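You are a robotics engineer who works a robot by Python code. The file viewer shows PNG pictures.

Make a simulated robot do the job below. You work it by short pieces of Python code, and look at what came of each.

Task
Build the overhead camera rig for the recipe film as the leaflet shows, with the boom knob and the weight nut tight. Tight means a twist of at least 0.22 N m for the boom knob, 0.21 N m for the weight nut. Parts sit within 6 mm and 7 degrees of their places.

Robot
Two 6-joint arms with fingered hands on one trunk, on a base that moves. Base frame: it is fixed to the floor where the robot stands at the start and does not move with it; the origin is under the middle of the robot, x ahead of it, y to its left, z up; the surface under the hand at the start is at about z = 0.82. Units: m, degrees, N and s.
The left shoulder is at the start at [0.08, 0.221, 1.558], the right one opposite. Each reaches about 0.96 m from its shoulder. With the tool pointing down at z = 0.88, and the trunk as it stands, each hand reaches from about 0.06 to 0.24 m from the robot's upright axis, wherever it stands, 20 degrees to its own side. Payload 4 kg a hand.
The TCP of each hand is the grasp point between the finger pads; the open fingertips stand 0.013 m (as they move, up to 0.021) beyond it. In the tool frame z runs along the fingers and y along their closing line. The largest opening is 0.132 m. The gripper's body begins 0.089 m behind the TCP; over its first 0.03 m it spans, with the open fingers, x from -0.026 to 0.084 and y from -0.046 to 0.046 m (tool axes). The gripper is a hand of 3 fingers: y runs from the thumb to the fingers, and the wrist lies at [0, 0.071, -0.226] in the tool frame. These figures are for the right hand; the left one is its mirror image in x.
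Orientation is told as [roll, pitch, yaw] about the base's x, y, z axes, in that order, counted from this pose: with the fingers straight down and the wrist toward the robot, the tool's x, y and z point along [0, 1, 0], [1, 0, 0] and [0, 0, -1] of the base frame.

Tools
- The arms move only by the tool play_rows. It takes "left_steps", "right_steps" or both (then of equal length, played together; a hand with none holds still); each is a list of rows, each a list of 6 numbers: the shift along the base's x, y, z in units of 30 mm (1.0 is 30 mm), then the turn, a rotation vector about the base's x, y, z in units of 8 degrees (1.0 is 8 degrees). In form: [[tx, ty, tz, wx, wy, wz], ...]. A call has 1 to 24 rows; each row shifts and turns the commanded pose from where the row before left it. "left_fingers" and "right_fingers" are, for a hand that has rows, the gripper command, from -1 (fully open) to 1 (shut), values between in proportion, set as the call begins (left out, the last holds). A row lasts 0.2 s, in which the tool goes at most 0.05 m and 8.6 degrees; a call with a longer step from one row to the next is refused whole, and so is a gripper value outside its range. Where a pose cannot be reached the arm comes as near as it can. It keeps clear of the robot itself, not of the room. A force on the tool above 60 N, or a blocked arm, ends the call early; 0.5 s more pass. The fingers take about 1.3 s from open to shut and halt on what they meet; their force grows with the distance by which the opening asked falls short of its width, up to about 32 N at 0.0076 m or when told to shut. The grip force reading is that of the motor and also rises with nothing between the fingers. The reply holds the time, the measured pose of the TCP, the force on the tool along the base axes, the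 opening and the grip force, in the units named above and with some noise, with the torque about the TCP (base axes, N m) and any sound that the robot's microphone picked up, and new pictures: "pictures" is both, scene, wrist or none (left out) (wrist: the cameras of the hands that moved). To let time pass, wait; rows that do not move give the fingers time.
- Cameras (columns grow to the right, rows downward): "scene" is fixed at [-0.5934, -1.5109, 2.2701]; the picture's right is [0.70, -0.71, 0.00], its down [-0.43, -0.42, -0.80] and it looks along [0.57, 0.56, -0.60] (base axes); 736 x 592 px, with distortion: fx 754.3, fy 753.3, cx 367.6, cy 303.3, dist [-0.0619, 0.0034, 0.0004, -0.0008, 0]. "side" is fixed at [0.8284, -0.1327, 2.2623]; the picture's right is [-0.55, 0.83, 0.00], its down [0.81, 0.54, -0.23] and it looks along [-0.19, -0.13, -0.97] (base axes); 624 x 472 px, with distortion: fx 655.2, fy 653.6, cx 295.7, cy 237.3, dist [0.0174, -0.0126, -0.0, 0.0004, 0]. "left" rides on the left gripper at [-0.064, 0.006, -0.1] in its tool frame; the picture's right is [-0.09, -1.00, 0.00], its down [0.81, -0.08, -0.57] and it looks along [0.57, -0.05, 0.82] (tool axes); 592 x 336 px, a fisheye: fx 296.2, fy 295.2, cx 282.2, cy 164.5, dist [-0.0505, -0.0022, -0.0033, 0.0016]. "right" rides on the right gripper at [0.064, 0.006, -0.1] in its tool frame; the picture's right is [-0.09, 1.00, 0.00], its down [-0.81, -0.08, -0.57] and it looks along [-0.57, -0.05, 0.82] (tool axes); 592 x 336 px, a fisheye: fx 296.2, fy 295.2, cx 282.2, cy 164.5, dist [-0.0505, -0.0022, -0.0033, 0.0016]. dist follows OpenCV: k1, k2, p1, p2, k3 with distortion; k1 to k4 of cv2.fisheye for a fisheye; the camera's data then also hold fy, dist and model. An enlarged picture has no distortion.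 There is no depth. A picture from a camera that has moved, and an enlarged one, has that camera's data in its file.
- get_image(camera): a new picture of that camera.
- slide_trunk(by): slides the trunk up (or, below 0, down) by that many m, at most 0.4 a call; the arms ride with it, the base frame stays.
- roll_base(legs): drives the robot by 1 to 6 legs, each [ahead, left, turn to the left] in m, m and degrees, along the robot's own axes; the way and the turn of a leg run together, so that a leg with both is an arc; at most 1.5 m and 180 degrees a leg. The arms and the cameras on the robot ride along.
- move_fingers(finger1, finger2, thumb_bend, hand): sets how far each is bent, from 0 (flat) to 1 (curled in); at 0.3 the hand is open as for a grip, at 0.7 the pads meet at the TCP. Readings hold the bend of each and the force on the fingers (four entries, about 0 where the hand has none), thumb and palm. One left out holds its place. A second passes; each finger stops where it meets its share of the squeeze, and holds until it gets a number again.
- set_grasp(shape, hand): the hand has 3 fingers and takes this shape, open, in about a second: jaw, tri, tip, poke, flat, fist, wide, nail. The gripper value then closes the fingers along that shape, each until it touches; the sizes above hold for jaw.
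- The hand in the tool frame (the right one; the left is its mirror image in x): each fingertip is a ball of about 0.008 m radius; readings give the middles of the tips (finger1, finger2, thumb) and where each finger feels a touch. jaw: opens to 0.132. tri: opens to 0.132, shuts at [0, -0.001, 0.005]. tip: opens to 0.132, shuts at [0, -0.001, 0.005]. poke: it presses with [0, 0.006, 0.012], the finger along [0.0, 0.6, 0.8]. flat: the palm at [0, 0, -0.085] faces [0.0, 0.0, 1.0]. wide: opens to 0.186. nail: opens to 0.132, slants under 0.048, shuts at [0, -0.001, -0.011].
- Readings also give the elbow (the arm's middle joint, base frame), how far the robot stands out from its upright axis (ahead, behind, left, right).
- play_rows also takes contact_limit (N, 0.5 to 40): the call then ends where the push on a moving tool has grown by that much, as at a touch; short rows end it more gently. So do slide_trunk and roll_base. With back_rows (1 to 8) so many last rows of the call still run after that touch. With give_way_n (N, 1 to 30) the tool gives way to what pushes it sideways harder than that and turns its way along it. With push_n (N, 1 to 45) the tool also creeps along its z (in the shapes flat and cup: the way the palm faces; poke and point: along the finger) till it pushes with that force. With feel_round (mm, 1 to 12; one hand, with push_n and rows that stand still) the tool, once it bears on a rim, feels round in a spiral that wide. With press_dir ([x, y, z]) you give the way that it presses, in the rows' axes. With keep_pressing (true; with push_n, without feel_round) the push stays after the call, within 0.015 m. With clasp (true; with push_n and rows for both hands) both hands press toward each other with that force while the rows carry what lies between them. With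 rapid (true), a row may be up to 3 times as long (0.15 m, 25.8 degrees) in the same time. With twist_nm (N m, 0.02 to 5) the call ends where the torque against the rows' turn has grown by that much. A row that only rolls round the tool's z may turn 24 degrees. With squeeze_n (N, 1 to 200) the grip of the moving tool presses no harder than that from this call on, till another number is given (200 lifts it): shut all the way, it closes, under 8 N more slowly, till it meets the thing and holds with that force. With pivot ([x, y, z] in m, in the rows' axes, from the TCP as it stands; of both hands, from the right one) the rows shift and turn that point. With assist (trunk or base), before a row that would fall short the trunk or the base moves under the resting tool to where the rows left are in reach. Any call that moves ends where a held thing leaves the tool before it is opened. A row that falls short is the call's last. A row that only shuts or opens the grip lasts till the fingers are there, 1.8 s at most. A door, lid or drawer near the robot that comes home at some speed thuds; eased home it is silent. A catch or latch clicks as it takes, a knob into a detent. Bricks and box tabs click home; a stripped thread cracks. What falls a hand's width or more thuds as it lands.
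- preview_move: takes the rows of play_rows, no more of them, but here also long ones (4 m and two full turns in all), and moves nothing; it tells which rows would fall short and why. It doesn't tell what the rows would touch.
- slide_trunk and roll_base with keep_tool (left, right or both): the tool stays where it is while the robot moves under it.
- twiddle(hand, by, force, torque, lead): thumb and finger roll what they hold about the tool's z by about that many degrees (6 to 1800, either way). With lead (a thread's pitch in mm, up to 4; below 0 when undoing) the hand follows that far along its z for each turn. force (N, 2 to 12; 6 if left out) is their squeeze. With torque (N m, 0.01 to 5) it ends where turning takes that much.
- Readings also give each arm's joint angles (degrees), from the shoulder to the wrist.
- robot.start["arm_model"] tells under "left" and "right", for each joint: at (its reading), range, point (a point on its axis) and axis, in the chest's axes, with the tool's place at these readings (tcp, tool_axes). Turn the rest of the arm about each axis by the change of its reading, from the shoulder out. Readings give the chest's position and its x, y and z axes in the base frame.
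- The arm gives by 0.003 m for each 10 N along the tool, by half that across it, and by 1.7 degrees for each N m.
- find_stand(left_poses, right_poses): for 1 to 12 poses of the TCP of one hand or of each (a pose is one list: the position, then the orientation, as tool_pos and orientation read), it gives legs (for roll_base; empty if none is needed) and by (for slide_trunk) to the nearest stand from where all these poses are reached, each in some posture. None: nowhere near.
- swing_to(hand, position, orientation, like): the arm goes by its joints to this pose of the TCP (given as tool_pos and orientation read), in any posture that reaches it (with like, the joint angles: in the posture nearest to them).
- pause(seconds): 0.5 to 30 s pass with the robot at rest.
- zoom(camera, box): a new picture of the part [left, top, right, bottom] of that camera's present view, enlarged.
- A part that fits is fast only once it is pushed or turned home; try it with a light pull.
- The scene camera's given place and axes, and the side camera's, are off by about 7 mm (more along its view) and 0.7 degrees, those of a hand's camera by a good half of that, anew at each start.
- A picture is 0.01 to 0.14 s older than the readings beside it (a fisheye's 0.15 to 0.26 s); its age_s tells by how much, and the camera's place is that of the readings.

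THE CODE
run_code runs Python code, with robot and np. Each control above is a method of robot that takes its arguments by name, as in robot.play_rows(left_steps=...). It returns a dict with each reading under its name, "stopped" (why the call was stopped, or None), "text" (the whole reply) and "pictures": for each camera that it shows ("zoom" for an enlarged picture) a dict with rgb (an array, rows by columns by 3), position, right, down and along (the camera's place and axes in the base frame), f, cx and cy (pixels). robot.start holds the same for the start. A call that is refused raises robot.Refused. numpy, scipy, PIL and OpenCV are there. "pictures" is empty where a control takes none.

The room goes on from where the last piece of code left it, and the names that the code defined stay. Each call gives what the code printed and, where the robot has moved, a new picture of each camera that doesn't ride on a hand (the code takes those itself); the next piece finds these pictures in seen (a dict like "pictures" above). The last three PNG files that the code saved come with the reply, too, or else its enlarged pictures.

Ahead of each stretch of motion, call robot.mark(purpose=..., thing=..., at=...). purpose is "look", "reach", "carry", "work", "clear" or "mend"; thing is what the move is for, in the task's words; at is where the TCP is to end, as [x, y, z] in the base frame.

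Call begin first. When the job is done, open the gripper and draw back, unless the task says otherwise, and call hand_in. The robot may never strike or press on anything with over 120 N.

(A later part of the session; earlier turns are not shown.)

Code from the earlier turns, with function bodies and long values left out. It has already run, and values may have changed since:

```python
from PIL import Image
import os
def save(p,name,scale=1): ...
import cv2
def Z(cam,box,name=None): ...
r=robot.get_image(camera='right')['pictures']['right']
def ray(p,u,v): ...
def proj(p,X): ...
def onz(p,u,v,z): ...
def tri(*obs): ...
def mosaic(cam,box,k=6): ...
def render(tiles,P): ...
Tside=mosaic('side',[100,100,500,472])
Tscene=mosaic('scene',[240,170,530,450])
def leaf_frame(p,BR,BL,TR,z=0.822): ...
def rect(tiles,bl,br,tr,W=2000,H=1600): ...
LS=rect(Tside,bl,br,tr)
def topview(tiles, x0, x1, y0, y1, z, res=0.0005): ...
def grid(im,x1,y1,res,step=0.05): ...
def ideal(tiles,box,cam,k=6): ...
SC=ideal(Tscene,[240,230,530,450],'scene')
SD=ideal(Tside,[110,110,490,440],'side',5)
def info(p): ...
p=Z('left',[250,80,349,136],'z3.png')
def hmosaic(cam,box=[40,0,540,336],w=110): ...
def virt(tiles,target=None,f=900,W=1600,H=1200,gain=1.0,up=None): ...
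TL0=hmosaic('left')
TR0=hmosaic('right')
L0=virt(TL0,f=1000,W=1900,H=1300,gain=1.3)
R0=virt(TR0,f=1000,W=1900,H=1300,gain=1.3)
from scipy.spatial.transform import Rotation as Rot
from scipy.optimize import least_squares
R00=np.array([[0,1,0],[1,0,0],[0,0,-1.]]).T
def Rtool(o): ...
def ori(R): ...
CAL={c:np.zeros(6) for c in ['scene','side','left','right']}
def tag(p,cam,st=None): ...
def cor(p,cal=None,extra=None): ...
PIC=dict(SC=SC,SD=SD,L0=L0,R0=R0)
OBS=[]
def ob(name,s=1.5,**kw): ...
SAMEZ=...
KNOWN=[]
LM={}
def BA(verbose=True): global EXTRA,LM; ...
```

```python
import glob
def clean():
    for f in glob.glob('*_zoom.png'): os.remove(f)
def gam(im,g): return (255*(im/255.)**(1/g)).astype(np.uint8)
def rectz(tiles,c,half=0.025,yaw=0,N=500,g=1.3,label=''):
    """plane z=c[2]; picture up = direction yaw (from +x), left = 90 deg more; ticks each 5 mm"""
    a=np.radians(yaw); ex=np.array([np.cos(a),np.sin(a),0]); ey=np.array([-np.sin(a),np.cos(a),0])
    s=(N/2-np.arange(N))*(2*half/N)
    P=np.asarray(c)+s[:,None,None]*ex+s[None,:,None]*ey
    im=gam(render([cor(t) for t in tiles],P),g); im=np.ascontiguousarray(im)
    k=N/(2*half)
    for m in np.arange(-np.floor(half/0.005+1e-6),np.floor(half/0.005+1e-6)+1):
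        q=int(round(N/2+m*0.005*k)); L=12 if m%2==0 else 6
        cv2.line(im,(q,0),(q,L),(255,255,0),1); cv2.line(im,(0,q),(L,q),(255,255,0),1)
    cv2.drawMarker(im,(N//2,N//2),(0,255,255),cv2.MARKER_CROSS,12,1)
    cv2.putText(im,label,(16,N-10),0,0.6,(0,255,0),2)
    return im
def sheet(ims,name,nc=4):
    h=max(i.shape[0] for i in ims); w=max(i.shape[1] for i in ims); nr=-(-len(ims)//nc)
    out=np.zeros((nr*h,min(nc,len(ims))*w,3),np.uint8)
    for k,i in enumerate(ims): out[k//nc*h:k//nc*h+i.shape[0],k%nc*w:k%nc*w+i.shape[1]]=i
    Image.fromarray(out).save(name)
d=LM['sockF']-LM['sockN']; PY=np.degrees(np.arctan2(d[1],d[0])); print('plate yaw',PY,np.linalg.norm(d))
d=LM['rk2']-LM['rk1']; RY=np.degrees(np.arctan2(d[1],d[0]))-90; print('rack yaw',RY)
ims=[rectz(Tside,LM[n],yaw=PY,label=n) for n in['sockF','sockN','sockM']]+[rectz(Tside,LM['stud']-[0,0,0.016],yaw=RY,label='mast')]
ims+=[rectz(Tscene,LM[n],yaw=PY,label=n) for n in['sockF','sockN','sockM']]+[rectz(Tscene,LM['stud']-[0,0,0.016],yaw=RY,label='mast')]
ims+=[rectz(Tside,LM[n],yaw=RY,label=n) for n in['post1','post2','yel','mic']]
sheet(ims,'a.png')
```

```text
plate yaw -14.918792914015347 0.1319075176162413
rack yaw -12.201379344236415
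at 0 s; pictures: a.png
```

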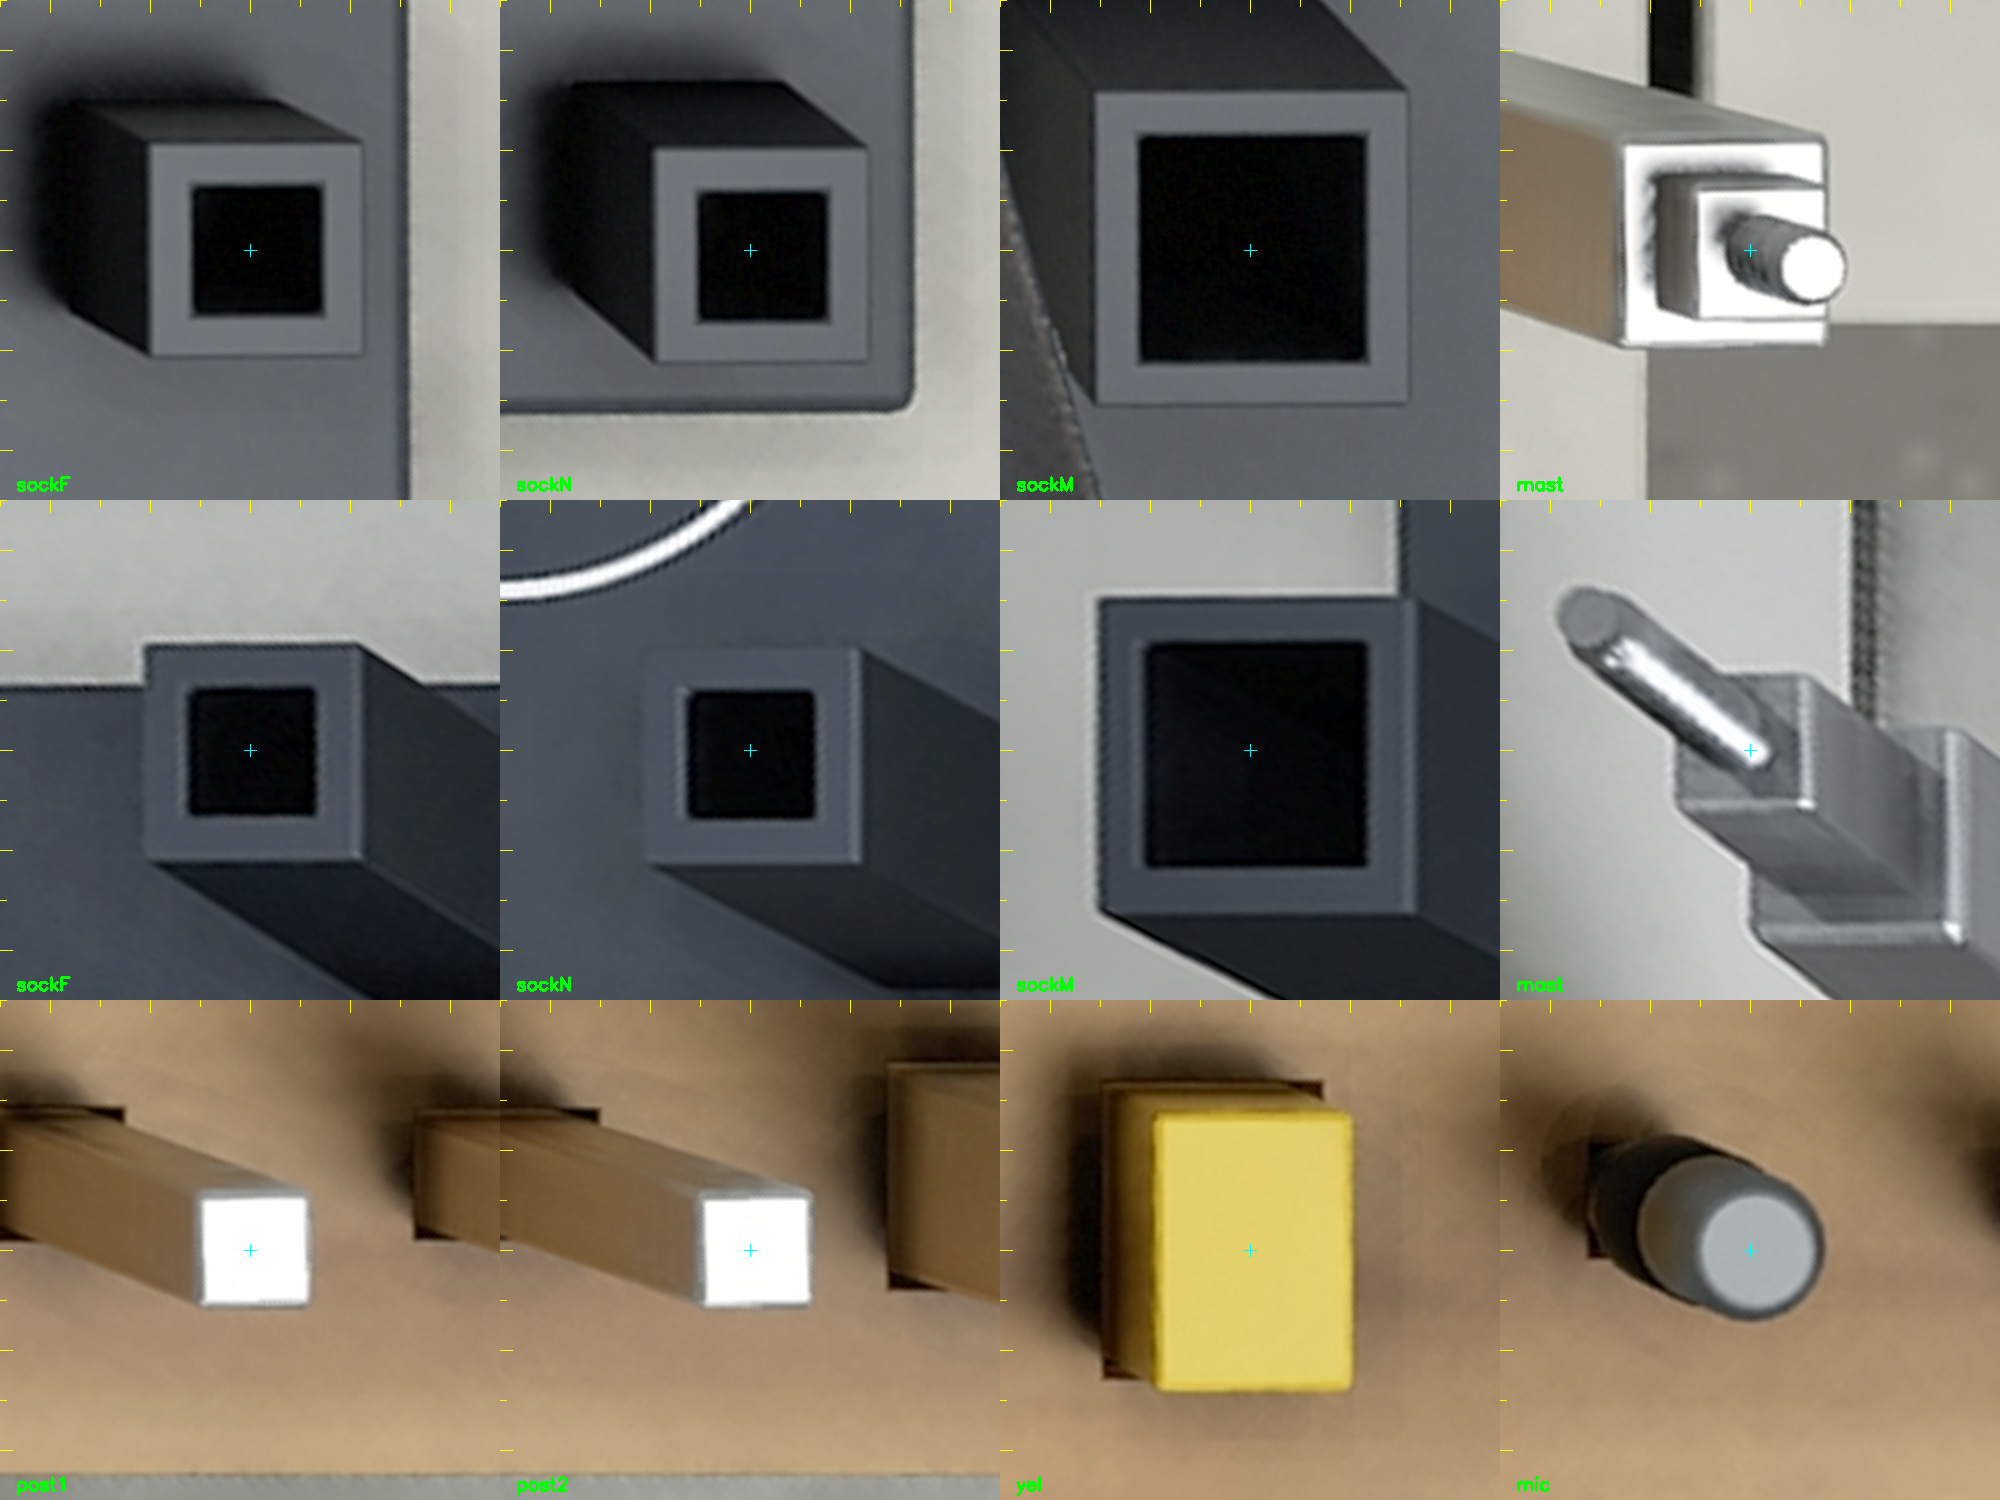

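```python
clean()
ims=[rectz(Tside,LM['pinB']-[0,0,0.009],0.05,yaw=14,label='lampB side',g=2),rectz(Tscene,LM['pinB']-[0,0,0.009],0.05,yaw=14,label='lampB scene',g=2),
 rectz(Tside,LM['pinA']-[0,0,0.009],0.05,yaw=14,label='lampA side',g=2),rectz(Tscene,LM['pinA']-[0,0,0.009],0.05,yaw=14,label='lampA scene',g=2)]
cS=cor(SC); cD=cor(SD)
print('cam corners',tri((cS,1446,477),(cD,204,1057)),tri((cS,1373,512),(cD,287,987)),tri((cS,1354,403),(cD,317,1186)))
print('g2',tri((cS,1199,586),(cD,503,985)))
c=np.array([0.885,-0.425,0.89])
ims+=[rectz(Tside,c,0.05,yaw=RY,label='cam side',g=2),rectz(Tscene,c,0.05,yaw=RY,label='cam scene',g=2)]
def look(tiles,X,size,N=500,g=1.5,label='',up=(0,0,1)):
    tt=[cor(t) for t in tiles]; dist=np.linalg.norm(np.asarray(X)-tt[0]['position'])
    p=virt(tt,X,f=N*dist/size,W=N,H=N,gain=g,up=up); p['rgb']=np.ascontiguousarray(p['rgb']); cv2.putText(p['rgb'],label,(16,N-10),0,0.6,(0,255,0),2); return p
ims+=[look(Tscene,c-[0,0,0.03],0.12,g=2.2)['rgb'],look(Tscene,LM['pinB']-[0,0,0.025],0.1,g=2.2)['rgb']]
ims+=[look(Tside,LM['pinB']-[0,0,0.025],0.1,g=2.2)['rgb'],look(Tside,LM['pinA']-[0,0,0.025],0.1,g=2.2)['rgb'],look(TL0,LM['pinA']-[0,0,0.025],0.1,g=2.2)['rgb'],look(Tscene,LM['knob'],0.1,g=2.2)['rgb']]
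sheet(ims,'a.png')
Image.fromarray(np.vstack([np.hstack([LS[190:630,830:1190],LS[190:630,1185:1545]]),np.hstack([LS[1080:1520,1185:1545],LS[1080:1520,1545:1905]])])).resize((1440,1760),Image.LANCZOS).save('b.png')
z=robot.zoom(camera='scene',box=[60,330,480,592]); tag(z['pictures']['zoom'],'scene'); Fl=z['pictures']['zoom']; Image.fromarray(gam(Fl['rgb'],1.8)).resize((1472,1178)).save('c.png')
```

```text
cam corners (array([ 0.89292465, -0.4656002 ,  0.88565189]), [0.2, 0.2]) (array([ 0.84953829, -0.4549012 ,  0.88204076]), [0.4, 0.4]) (array([ 0.90911386, -0.39397573,  0.88578298]), [0.6, 0.6])
g2 (array([ 0.79665816, -0.38955934,  0.82843695]), [0.2, 0.2])
at 0 s; pictures: a.png, b.png, c.png
```

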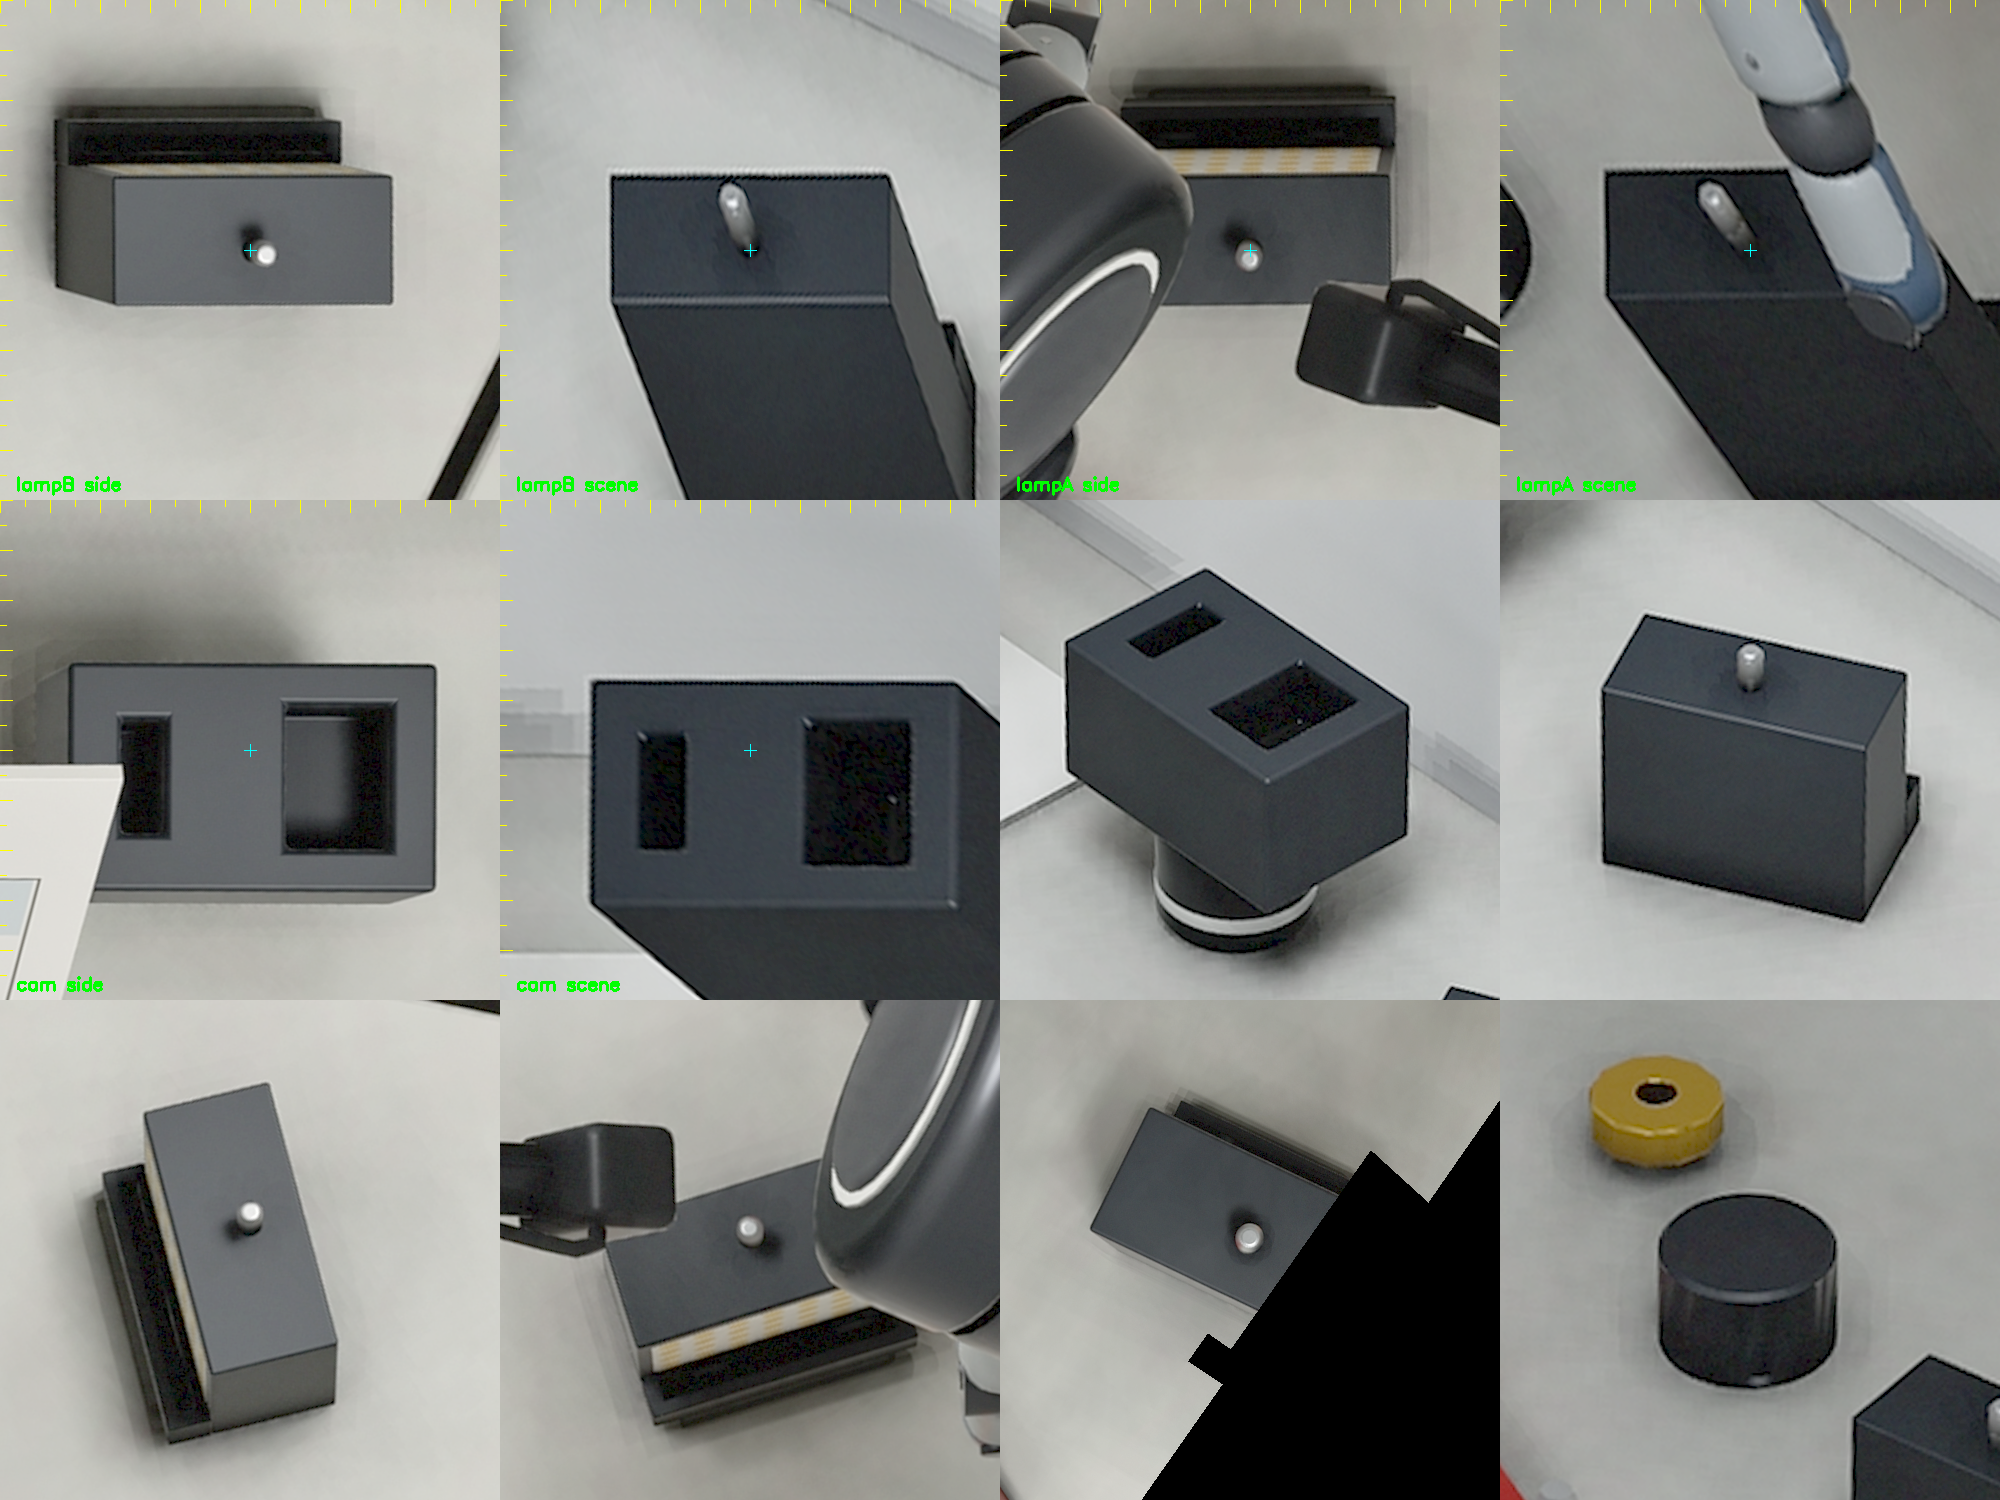

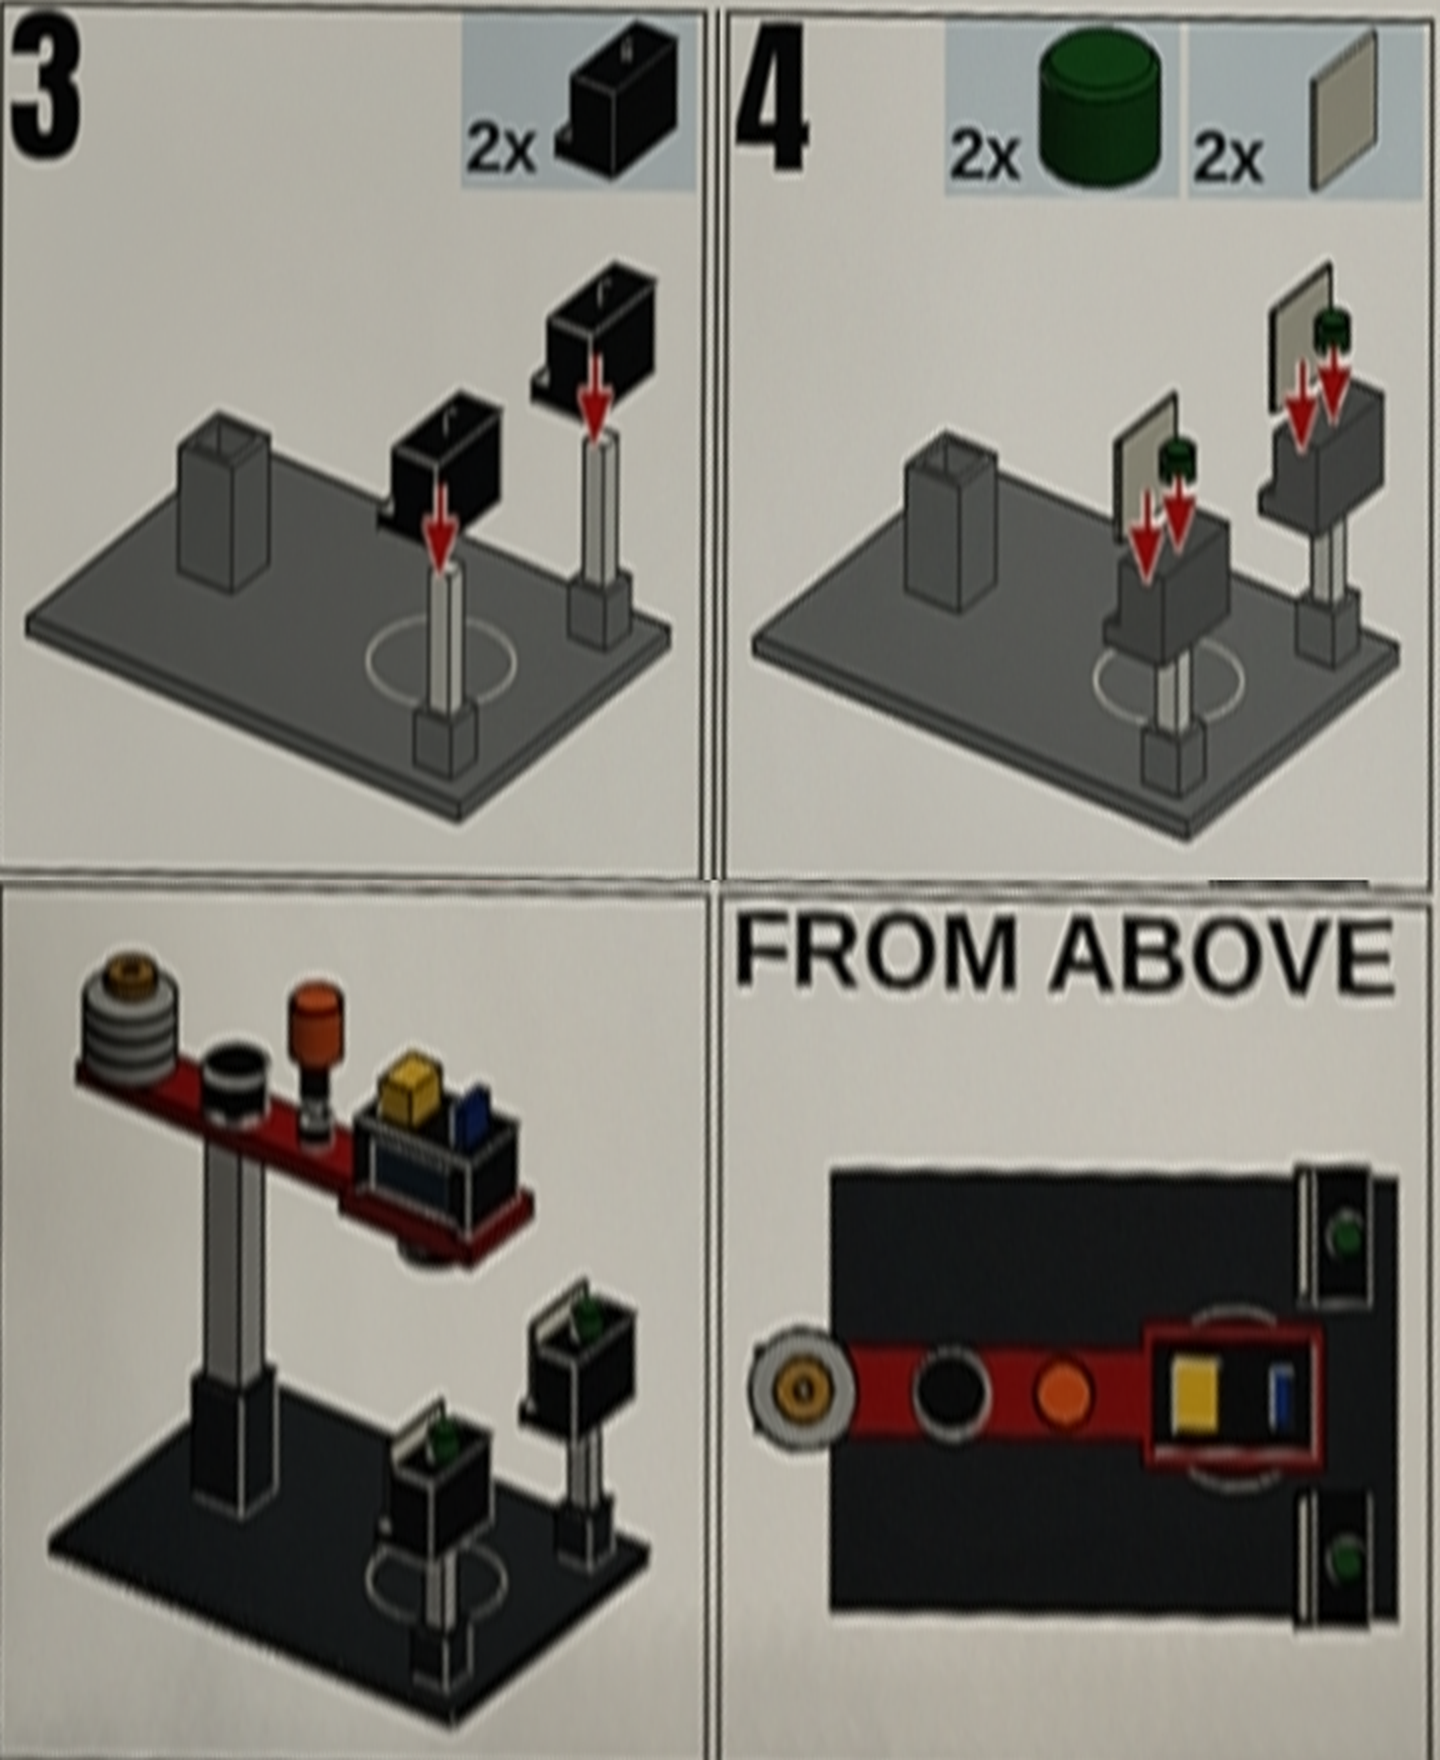

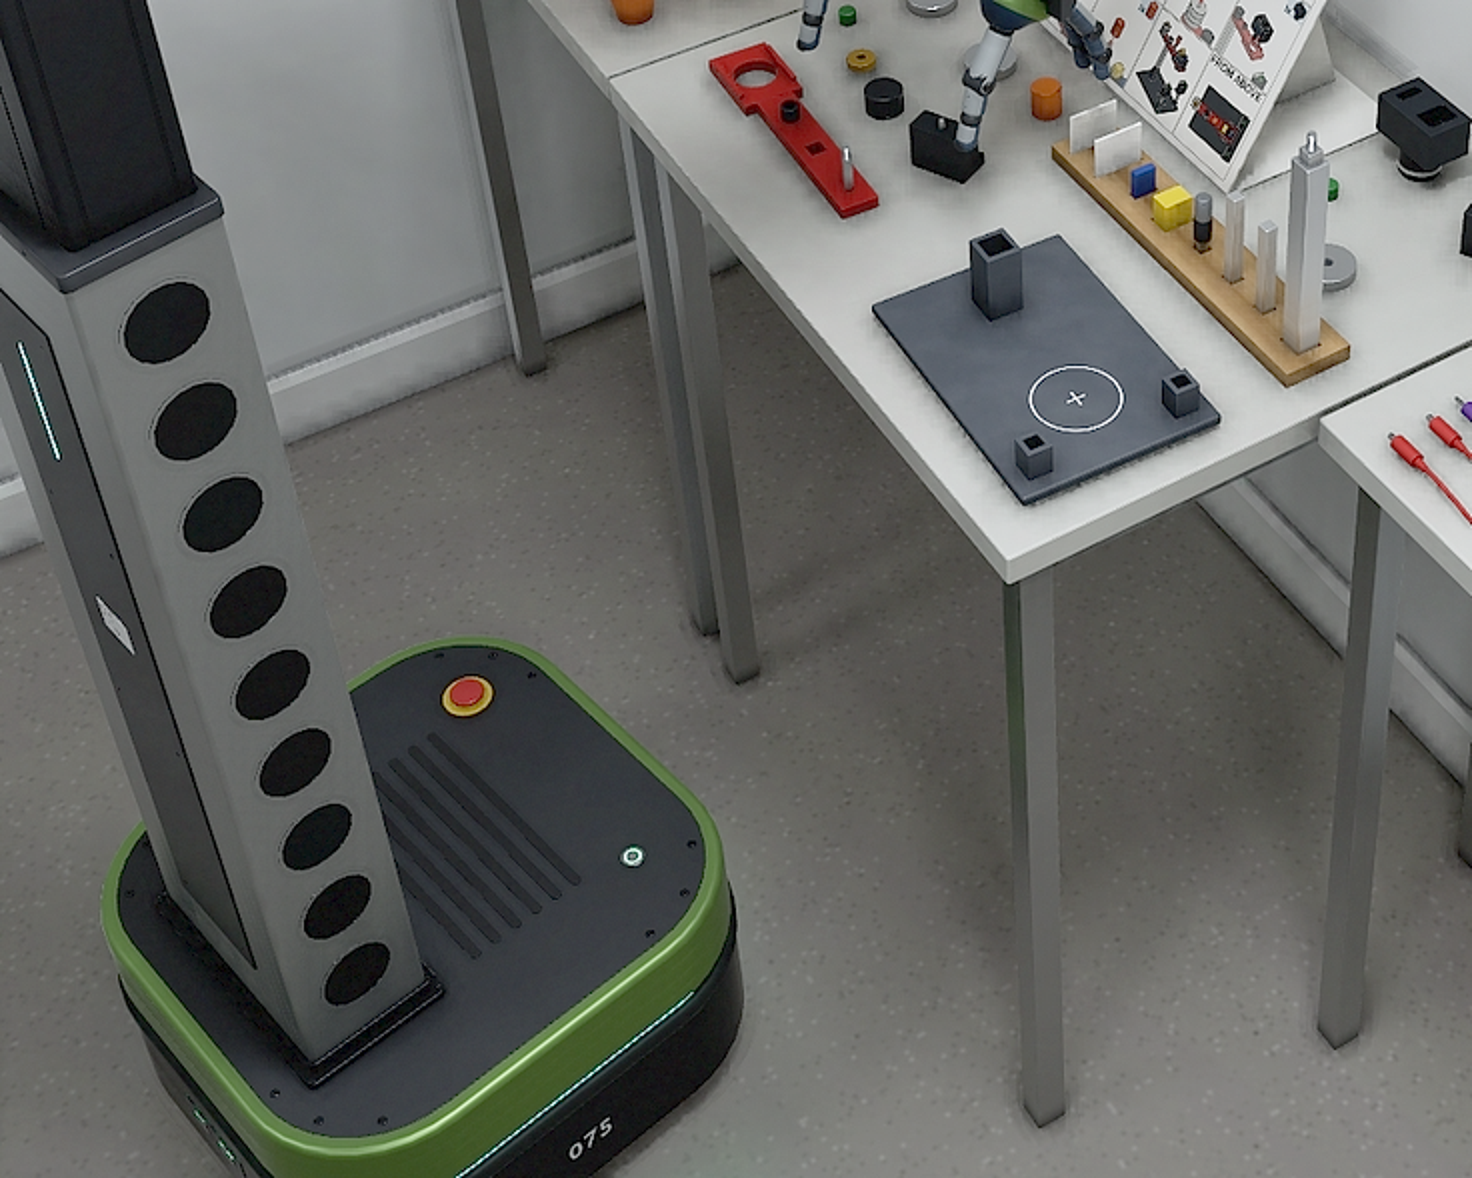

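```python
F=cor(Fl); k=Fl['rgb'].shape[1]/1472
print('legs',onz(F,1040*k,1126*k,0),onz(F,1064*k,1112*k,0),onz(F,1025*k,1112*k,0),onz(F,742*k,684*k,0),onz(F,1338*k,1048*k,0))
print('button',tri((F,632*k,856*k),(cD,1542,483)))
zb=tri((F,632*k,856*k),(cD,1542,483))[0][2]
for q in[(560,665),(700,795),(722,880),(690,935),(450,1115),(110,900),(430,640),(445,990),(315,1088)]: print(q,np.round(onz(F,q[0]*k,q[1]*k,zb),3))
print('table corner',tri((cS,640,1243),(cD,925,2)))
AM=robot.start['arm_model']
def fk(hand,q):
    m=AM[hand]; T=np.eye(4)
    pts=[]
    for i in range(7):
        a=np.array(m['axis'][i]); p=np.array(m['point'][i]); pts.append(T[:3,:3]@p+T[:3,3])
        if np.linalg.norm(a)<0.5: continue
        Rm=Rot.from_rotvec(a/np.linalg.norm(a)*np.radians(q[i]-m['at'][i])).as_matrix(); M=np.eye(4); M[:3,:3]=Rm; M[:3,3]=p-Rm@p; T=T@M
    return T[:3,:3]@np.array(m['tcp'])+T[:3,3], T[:3,:3]@np.array(m['tool_axes']).T, pts
# analytic IK in an idealised chain
L1=np.hypot(0.34-0.0745,0.267+0.0006); L2=np.hypot(0.6631-0.34,0.3851-0.267)
A1=np.degrees(np.arctan2(0.2676,0.2655)); A2=np.degrees(np.arctan2(0.1181,0.3231)); AF=np.degrees(np.arcsin(0.2377))
print(L1,L2,A1,A2,AF)
for q in([0,48.8,0,37.3,0,-115.9,0],[0,38.8,0,47.3,0,-115.9,0],[10,38.8,0,37.3,0,-115.9,0]): print(np.round(fk('right',q)[2][5],3),np.round(fk('right',q)[2][3],3))
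```

```text
legs [ 0.32828371 -0.48284065  0.        ] [ 0.35451801 -0.4886801   0.        ] [ 0.32831748 -0.46224123  0.        ] [0.46746195 0.13836488 0.        ] [ 0.59004033 -0.62966044  0.        ]
button (array([ 0.14993264, -0.13026716,  0.2502317 ]), [0.8, 0.8])
(560, 665) [0.238 0.106 0.25 ]
(700, 795) [ 0.237 -0.12   0.25 ]
(722, 880) [ 0.192 -0.21   0.25 ]
(690, 935) [ 0.134 -0.236  0.25 ]
(450, 1115) [-0.12  -0.232  0.25 ]
(110, 900) [-0.218  0.174  0.25 ]
(430, 640) [0.164 0.227 0.25 ]
(445, 990) [-0.054 -0.126  0.25 ]
(315, 1088) [-0.187 -0.127  0.25 ]
table corner (array([ 0.3026375 , -0.49976776,  0.81309159]), [0.0, 0.0])
0.37696154976336776 0.344007587125633 45.22569970854051 20.078445244969362 13.750832159576467
[ 0.721 -0.22  -0.277] [ 0.382 -0.22  -0.217]
[ 0.679 -0.22  -0.327] [ 0.34  -0.22  -0.267]
[ 0.654 -0.322 -0.385] [ 0.336 -0.266 -0.267]
at 0 s; pictures: none, as the robot has not moved
```

```python
def Rz(a): return Rot.from_euler('z',a,degrees=True).as_matrix()
def Ry(a): return Rot.from_euler('y',a,degrees=True).as_matrix()
WT=np.array([0,0.0707,-0.2257]); FA=np.array([0,-0.6424,0.7664])  # wrist point, flange axis in the tool frame
def ik(hand,pos,R,stand):
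    """stand=(x,y,heading,chest z); returns q (6) , min margin deg, stretch"""
    bx,by,h,cz=stand; Rb=Rz(h); s=1 if hand=='left' else -1
    w=Rb.T@(np.asarray(pos)+R@WT-np.array([bx,by,cz]))-np.array([0.079,0.221*s,0]); Rr=Rb.T@R
    az=np.degrees(np.arctan2(w[1],w[0])); hh=np.hypot(w[0],w[1]); D=np.hypot(hh,w[2])
    if D>=L1+L2 or D<0.2: return None,-(D-L1-L2)*500 if D>0.2 else -99,D
    al=np.degrees(np.arctan2(-w[2],hh)); b1=np.degrees(np.arccos((L1**2+D*D-L2**2)/(2*L1*D))); b2=np.degrees(np.arccos((L2**2+D*D-L1**2)/(2*L2*D)))
    q2=84.02-(al+b1); q4=96.13-q2-(al-b2); pf=89.8-q2-q4
    Rf=Rz(az)@Ry(pf); f=Rf.T@Rr@FA; xt=Rf.T@Rr[:,0]
    q6=-np.degrees(np.arccos(np.clip(f[0],-1,1))); r5=np.degrees(np.arctan2(f[1],-f[2]))
    R5=Rot.from_euler('x',r5,degrees=True).as_matrix()@Ry(-q6); x7=R5.T@xt
    r7=np.degrees(np.arctan2(x7[2],x7[1]))
    q=np.array([az*s,q2,q4,r5*-s,q6,r7*-s])
    lo=np.array([-107,-66,2,-164,-115,-172]); hi=np.array([107,124,147,164,115,172])
    return q,min(np.minimum(q-lo,hi-q).min(),(L1+L2-D)*500),D
st0=(0,0,0,1.5577)
for hnd in('left','right'): print(ik(hnd,robot.start[hnd+'_tool_pos'],Rtool(robot.start[hnd+'_orientation']),st0),robot.start[hnd+'_joint angles'])
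TG=dict(post2=(0.633,-0.461,0.91),post1=(0.643,-0.417,0.91),sockF=(0.501,-0.49,0.95),sockN=(0.374,-0.456,0.95),lampA=(0.585,-0.121,0.85),lampB=(0.832,-0.5465,0.85),
 g1=(0.673,0.113,0.825),g2=(0.797,-0.39,0.825),card=(0.68,-0.22,0.865),mast=(0.623,-0.51,1.0),mastT=(0.483,-0.2985,1.09),boom=(0.52,0,0.825),knob=(0.606,-0.017,0.83),w1=(0.75,0.077,0.825),w2=(0.72,-0.04,0.825),w3=(0.717,-0.458,0.825),
 wT=(0.5,-0.233,1.09),cam=(0.88,-0.425,0.87),camT=(0.45,-0.424,1.1),orange=(0.708,-0.126,0.84))
def ranges(hand,p,stand,m=3):
    ys=np.arange(-180,181,5); ok=[ik(hand,p,Rtool([0,0,y]),stand)[1]>m for y in ys]; out=[];a=None
    for y,o in zip(ys,ok):
        if o and a is None:a=y
        if o:b=y
        if not o and a is not None: out.append((int(a),int(b)));a=None
    if a is not None: out.append((int(a),int(b)))
    return out
def standat(ahead,left,cz):
    c=np.array([0.4125,-0.1625,0])+Rz(-12.2)@np.array([ahead,left,0]); return (c[0],c[1],-12.2,cz)
for s in[standat(-0.2,0,1.5577),standat(-0.2,0,1.45),standat(-0.28,-0.08,1.4)]:
    print(np.round(s,3))
    for n,p in TG.items(): print('  ',n,'R',ranges('right',p,s),'L',ranges('left',p,s))
```

```text
(array([ -27.48873938,   49.00985194,   24.79462659,   18.38215791,
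       -109.88360648,   28.18599804]), np.float64(2.2016699848145804), np.float64(0.7165657969193716)) [-27.6, 45.8, 0.0, 31.9, 18.8, -113.0, 29.5]
(array([ 4.65634241e-02,  4.09663177e+01,  3.25856498e+01, -1.86907192e-01,
       -1.13822140e+02, -1.23410984e-01]), np.float64(1.1778604228474308), np.float64(0.7095143933711465)) [0.0, 38.8, 0.0, 37.3, 0.0, -115.9, 0.0]
[  0.217  -0.12  -12.2     1.558]
   post2 R [(-180, -75), (45, 155), (175, 180)] L [(65, 110), (125, 170)]
   post1 R [(-180, -70), (50, 160), (180, 180)] L [(-180, -160), (40, 110), (130, 180)]
   sockF R [(-180, -105), (50, 145), (160, 180)] L [(-180, -160), (10, 95), (115, 180)]
   sockN R [(-180, -115), (40, 135), (150, 180)] L [(-180, -105), (-70, 85), (105, 180)]
   lampA R [(-180, -155), (-135, 180)] L [(-180, -80), (0, 135), (150, 180)]
   lampB R [] L []
   g1 R [] L [(-180, -180), (-165, 0), (15, 180)]
   g2 R [(-175, -140), (135, 170)] L []
   card R [(-180, -170), (-155, 180)] L [(-180, 130), (145, 180)]
   mast R [(-180, -105), (60, 145), (170, 180)] L [(-180, -175), (45, 105), (125, 180)]
   mastT R [(-180, -180), (-155, -95), (120, 180)] L [(-180, -170), (30, 100), (125, 180)]
   boom R [(-180, -135), (-120, 15), (90, 180)] L [(-180, -45), (0, 150), (160, 180)]
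   knob R [(-180, -145), (-130, -40), (125, 180)] L [(-180, -50), (10, 155), (165, 180)]
   w1 R [] L [(-170, 170)]
   w2 R [(-170, -155), (-140, -125)] L [(-180, 155), (170, 180)]
   w3 R [(-180, -90), (65, 160), (175, 180)] L []
   wT R [(-180, -165), (-145, -80), (130, 180)] L [(-180, -165), (40, 105), (130, 180)]
   cam R [] L []
   camT R [(-140, -130), (90, 105)] L [(-180, -170), (15, 90), (115, 180)]
   orange R [(-180, -160), (-145, -65), (120, 180)] L [(-180, 145), (160, 180)]
[  0.217  -0.12  -12.2     1.45 ]
   post2 R [(-180, -100), (70, 155), (175, 180)] L [(-180, -135), (10, 110), (130, 180)]
   post1 R [(-180, -95), (75, 160), (180, 180)] L [(-180, -105), (-10, 110), (130, 180)]
   sockF R [(-180, -130), (70, 140), (165, 180)] L [(-180, -140), (-10, 95), (115, 180)]
   sockN R [(-180, -140), (65, 105), (175, 180)] L [(-180, -165), (-5, 80), (105, 180)]
   lampA R [(-180, -155), (-135, -40), (105, 180)] L [(-180, -115), (40, 130), (150, 180)]
   lampB R [(-180, -120), (85, 150), (170, 180)] L []
   g1 R [(-180, -140), (-125, -80), (175, 180)] L [(-165, -65), (75, 175)]
   g2 R [(-175, -60), (55, 165)] L [(110, 125), (140, 160)]
   card R [(-180, -175), (-150, -55), (90, 180)] L [(-180, -115), (30, 130), (150, 180)]
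   mast R [(-180, -125), (80, 145), (170, 180)] L [(-180, -140), (10, 105), (130, 180)]
   mastT R [] L [(60, 95), (125, 165)]
   boom R [(-180, -140), (-120, -10), (115, 180)] L [(-180, -95), (50, 150), (165, 180)]
   knob R [(-180, -145), (-125, -10), (95, 180)] L [(-180, -95), (55, 150), (170, 180)]
   w1 R [(-150, -145), (-130, -130)] L [(-170, -65), (65, 170)]
   w2 R [(-180, -155), (-135, -40), (105, 180)] L [(-180, -85), (50, 155), (170, 180)]
   w3 R [(-180, -65), (40, 155), (175, 180)] L [(100, 115), (135, 150)]
   wT R [] L [(70, 100), (135, 165)]
   cam R [(-175, -115), (100, 165)] L []
   camT R [] L [(35, 85), (120, 170)]
   orange R [(-180, -165), (-145, -20), (75, 180)] L [(-180, -100), (40, 140), (160, 180)]
[  0.122  -0.182 -12.2     1.4  ]
   post2 R [(-175, -95), (85, 160)] L [(-180, -100), (0, 115), (140, 180)]
   post1 R [(-170, -90), (90, 165)] L [(-180, -120), (20, 120), (145, 180)]
   sockF R [(-180, -120), (95, 155), (180, 180)] L [(-180, -150), (20, 105), (130, 180)]
   sockN R [(-135, -120), (100, 115)] L [(-180, -170), (20, 90), (120, 180)]
   lampA R [(-180, -155), (-135, -35), (105, 180)] L [(-180, -110), (65, 145), (170, 180)]
   lampB R [(-180, -155), (135, 160), (180, 180)] L []
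   g1 R [] L [(-180, -180), (-155, -65), (90, 180)]
   g2 R [(-170, -110), (115, 170)] L [(120, 135), (150, 170)]
   card R [(-180, -170), (-150, -45), (85, 180)] L [(-180, -105), (50, 140), (165, 180)]
   mast R [(-175, -120), (95, 155)] L [(-180, -125), (15, 115), (140, 180)]
   mastT R [] L [(100, 110), (145, 150)]
   boom R [(-180, -140), (-120, 5), (95, 180)] L [(-175, -90), (80, 165)]
   knob R [(-180, -150), (-130, -35), (115, 180)] L [(-175, -90), (75, 165)]
   w1 R [] L [(-165, -60), (70, 175)]
   w2 R [(-180, -155), (-140, -115), (180, 180)] L [(-175, -80), (65, 160)]
   w3 R [(-175, -45), (35, 165)] L [(-180, -180), (90, 125), (145, 180)]
   wT R [(-175, -170), (-135, -130)] L []
   cam R [] L []
   camT R [] L [(70, 95), (135, 160)]
   orange R [(-180, -165), (-140, -65), (120, 180)] L [(-180, -90), (55, 150), (175, 180)]
at 0 s; pictures: none, as the robot has not moved
```

```python
import time
JOB=[('post2','left',(0.633,-0.461,0.89),167.8),('post1','left',(0.643,-0.417,0.95),167.8),('sockF','left',(0.501,-0.49,0.93),165.1),('sockN','left',(0.374,-0.456,0.93),165.1),
('lampA L14','left',(0.585,-0.121,0.85),14),('lampA L104','left',(0.585,-0.121,0.85),104),('lampA R','right',(0.585,-0.121,0.85),-166),('lampB','right',(0.832,-0.5465,0.85),-166),
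('lampF R','right',(0.501,-0.49,0.97),-104.9),('lampN R','right',(0.374,-0.456,0.97),-104.9),('lampN L','left',(0.374,-0.456,0.97),75.1),('lampF L','left',(0.501,-0.49,0.97),75.1),
('card L','left',(0.685,-0.21,0.87),77.8),('card R','right',(0.685,-0.21,0.87),-102.2),('g1','left',(0.673,0.113,0.825),140),('g2','right',(0.797,-0.39,0.825),-150),
('mast','left',(0.623,-0.51,1.06),167.8),('mastT','left',(0.483,-0.2985,1.07),165.1),('boom','left',(0.52,0,0.825),-14.8),('w1','left',(0.75,0.077,0.825),140),('w3','right',(0.717,-0.458,0.825),-140),
('wT L','left',(0.5,-0.233,1.11),150),('wT R','right',(0.5,-0.233,1.11),-120),('cam','right',(0.88,-0.425,0.87),-102.2),('camT','right',(0.45,-0.424,1.11),75.1),('bat L165','left',(0.455,-0.41,1.14),165.1),('bat L75','left',(0.455,-0.41,1.14),75.1)]
def ik2(hand,pos,R,stand):
    q,m,D=ik(hand,pos,R,stand)
    return q,(min(m,(0.705-D)*500+3) if q is not None else m),D
def czr(job,bx,by,h,m=3):
    n,hand,p,y=job; ok=[cz for cz in np.arange(1.2,1.581,0.02) if ik2(hand,p,Rtool([0,0,y]),(bx,by,h,cz))[1]>m]
    return (round(float(ok[0]),2),round(float(ok[-1]),2)) if ok else None
cands=[standat(-0.2,0,0)[:3],standat(-0.25,0,0)[:3],standat(-0.3,-0.03,0)[:3],(0.17,-0.13,-25),(0.12,-0.15,-25),(0.08,-0.2,-12)]
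print([np.round(c,3).tolist() for c in cands])
for j in JOB: print('%-11s'%j[0],' '.join('%-14s'%str(czr(j,*c)) for c in cands))
```

```text
[[0.217, -0.12, -12.2], [0.168, -0.11, -12.2], [0.113, -0.128, -12.2], [0.17, -0.13, -25.0], [0.12, -0.15, -25.0], [0.08, -0.2, -12.0]]
post2       (1.2, 1.52)    (1.2, 1.48)    (1.2, 1.46)    (1.2, 1.56)    (1.2, 1.56)    (1.2, 1.52)   
post1       (1.2, 1.58)    (1.2, 1.58)    (1.2, 1.56)    (1.2, 1.58)    (1.2, 1.58)    (1.2, 1.58)   
sockF       (1.2, 1.58)    (1.2, 1.54)    (1.2, 1.56)    (1.22, 1.58)   (1.2, 1.58)    (1.2, 1.58)   
sockN       (1.28, 1.58)   (1.26, 1.58)   (1.24, 1.58)   (1.32, 1.58)   (1.3, 1.58)    (1.26, 1.58)  
lampA L14   (1.54, 1.58)   (1.54, 1.58)   (1.54, 1.58)   (1.56, 1.58)   (1.56, 1.58)   (1.56, 1.58)  
lampA L104  (1.22, 1.58)   (1.2, 1.58)    (1.2, 1.58)    (1.24, 1.58)   (1.24, 1.58)   (1.24, 1.58)  
lampA R     (1.2, 1.58)    (1.2, 1.58)    (1.2, 1.58)    (1.2, 1.58)    (1.2, 1.58)    (1.2, 1.56)   
lampB       (1.2, 1.5)     (1.2, 1.42)    (1.2, 1.34)    (1.2, 1.34)    (1.2, 1.22)    (1.2, 1.3)    
lampF R     (1.58, 1.58)   (1.56, 1.58)   (1.52, 1.58)   (1.52, 1.58)   (1.48, 1.58)   (1.46, 1.58)  
lampN R     None           None           (1.56, 1.58)   (1.56, 1.58)   (1.52, 1.58)   (1.48, 1.58)  
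lampN L     (1.2, 1.58)    (1.2, 1.58)    (1.2, 1.58)    (1.22, 1.58)   (1.24, 1.58)   (1.26, 1.58)  
lampF L     (1.2, 1.58)    (1.2, 1.58)    (1.2, 1.58)    (1.2, 1.58)    (1.2, 1.58)    (1.2, 1.58)   
card L      (1.24, 1.58)   (1.22, 1.58)   (1.22, 1.58)   (1.28, 1.58)   (1.28, 1.58)   (1.28, 1.56)  
card R      (1.24, 1.58)   (1.22, 1.58)   (1.2, 1.54)    (1.2, 1.56)    (1.2, 1.48)    (1.2, 1.48)   
g1          (1.2, 1.58)    (1.2, 1.58)    (1.2, 1.58)    (1.2, 1.58)    (1.2, 1.58)    (1.2, 1.58)   
g2          (1.2, 1.54)    (1.2, 1.48)    (1.2, 1.42)    (1.2, 1.42)    (1.2, 1.34)    (1.2, 1.36)   
mast        (1.2, 1.58)    (1.2, 1.56)    (1.2, 1.56)    (1.22, 1.58)   (1.2, 1.58)    (1.2, 1.58)   
mastT       (1.44, 1.58)   (1.42, 1.58)   (1.38, 1.58)   (1.44, 1.58)   (1.42, 1.58)   (1.38, 1.58)  
boom        (1.58, 1.58)   (1.58, 1.58)   (1.58, 1.58)   (1.58, 1.58)   (1.58, 1.58)   (1.56, 1.58)  
w1          (1.2, 1.58)    (1.2, 1.58)    (1.2, 1.58)    (1.2, 1.58)    (1.2, 1.58)    (1.2, 1.52)   
w3          (1.2, 1.58)    (1.2, 1.54)    (1.2, 1.5)     (1.2, 1.5)     (1.2, 1.44)    (1.2, 1.48)   
wT L        (1.44, 1.58)   (1.44, 1.58)   (1.42, 1.58)   (1.5, 1.58)    (1.48, 1.58)   None          
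wT R        (1.54, 1.58)   (1.46, 1.58)   (1.46, 1.58)   (1.46, 1.58)   (1.44, 1.58)   (1.42, 1.58)  
cam         (1.2, 1.4)     (1.2, 1.26)    None           None           None           None          
camT        None           None           None           None           None           None          
bat L165    (1.48, 1.58)   (1.44, 1.58)   (1.42, 1.58)   (1.5, 1.58)    (1.48, 1.58)   (1.44, 1.58)  
bat L75     (1.4, 1.58)    (1.38, 1.58)   (1.4, 1.58)    (1.44, 1.58)   (1.44, 1.58)   (1.44, 1.58)
at 0 s; pictures: none, as the robot has not moved
```

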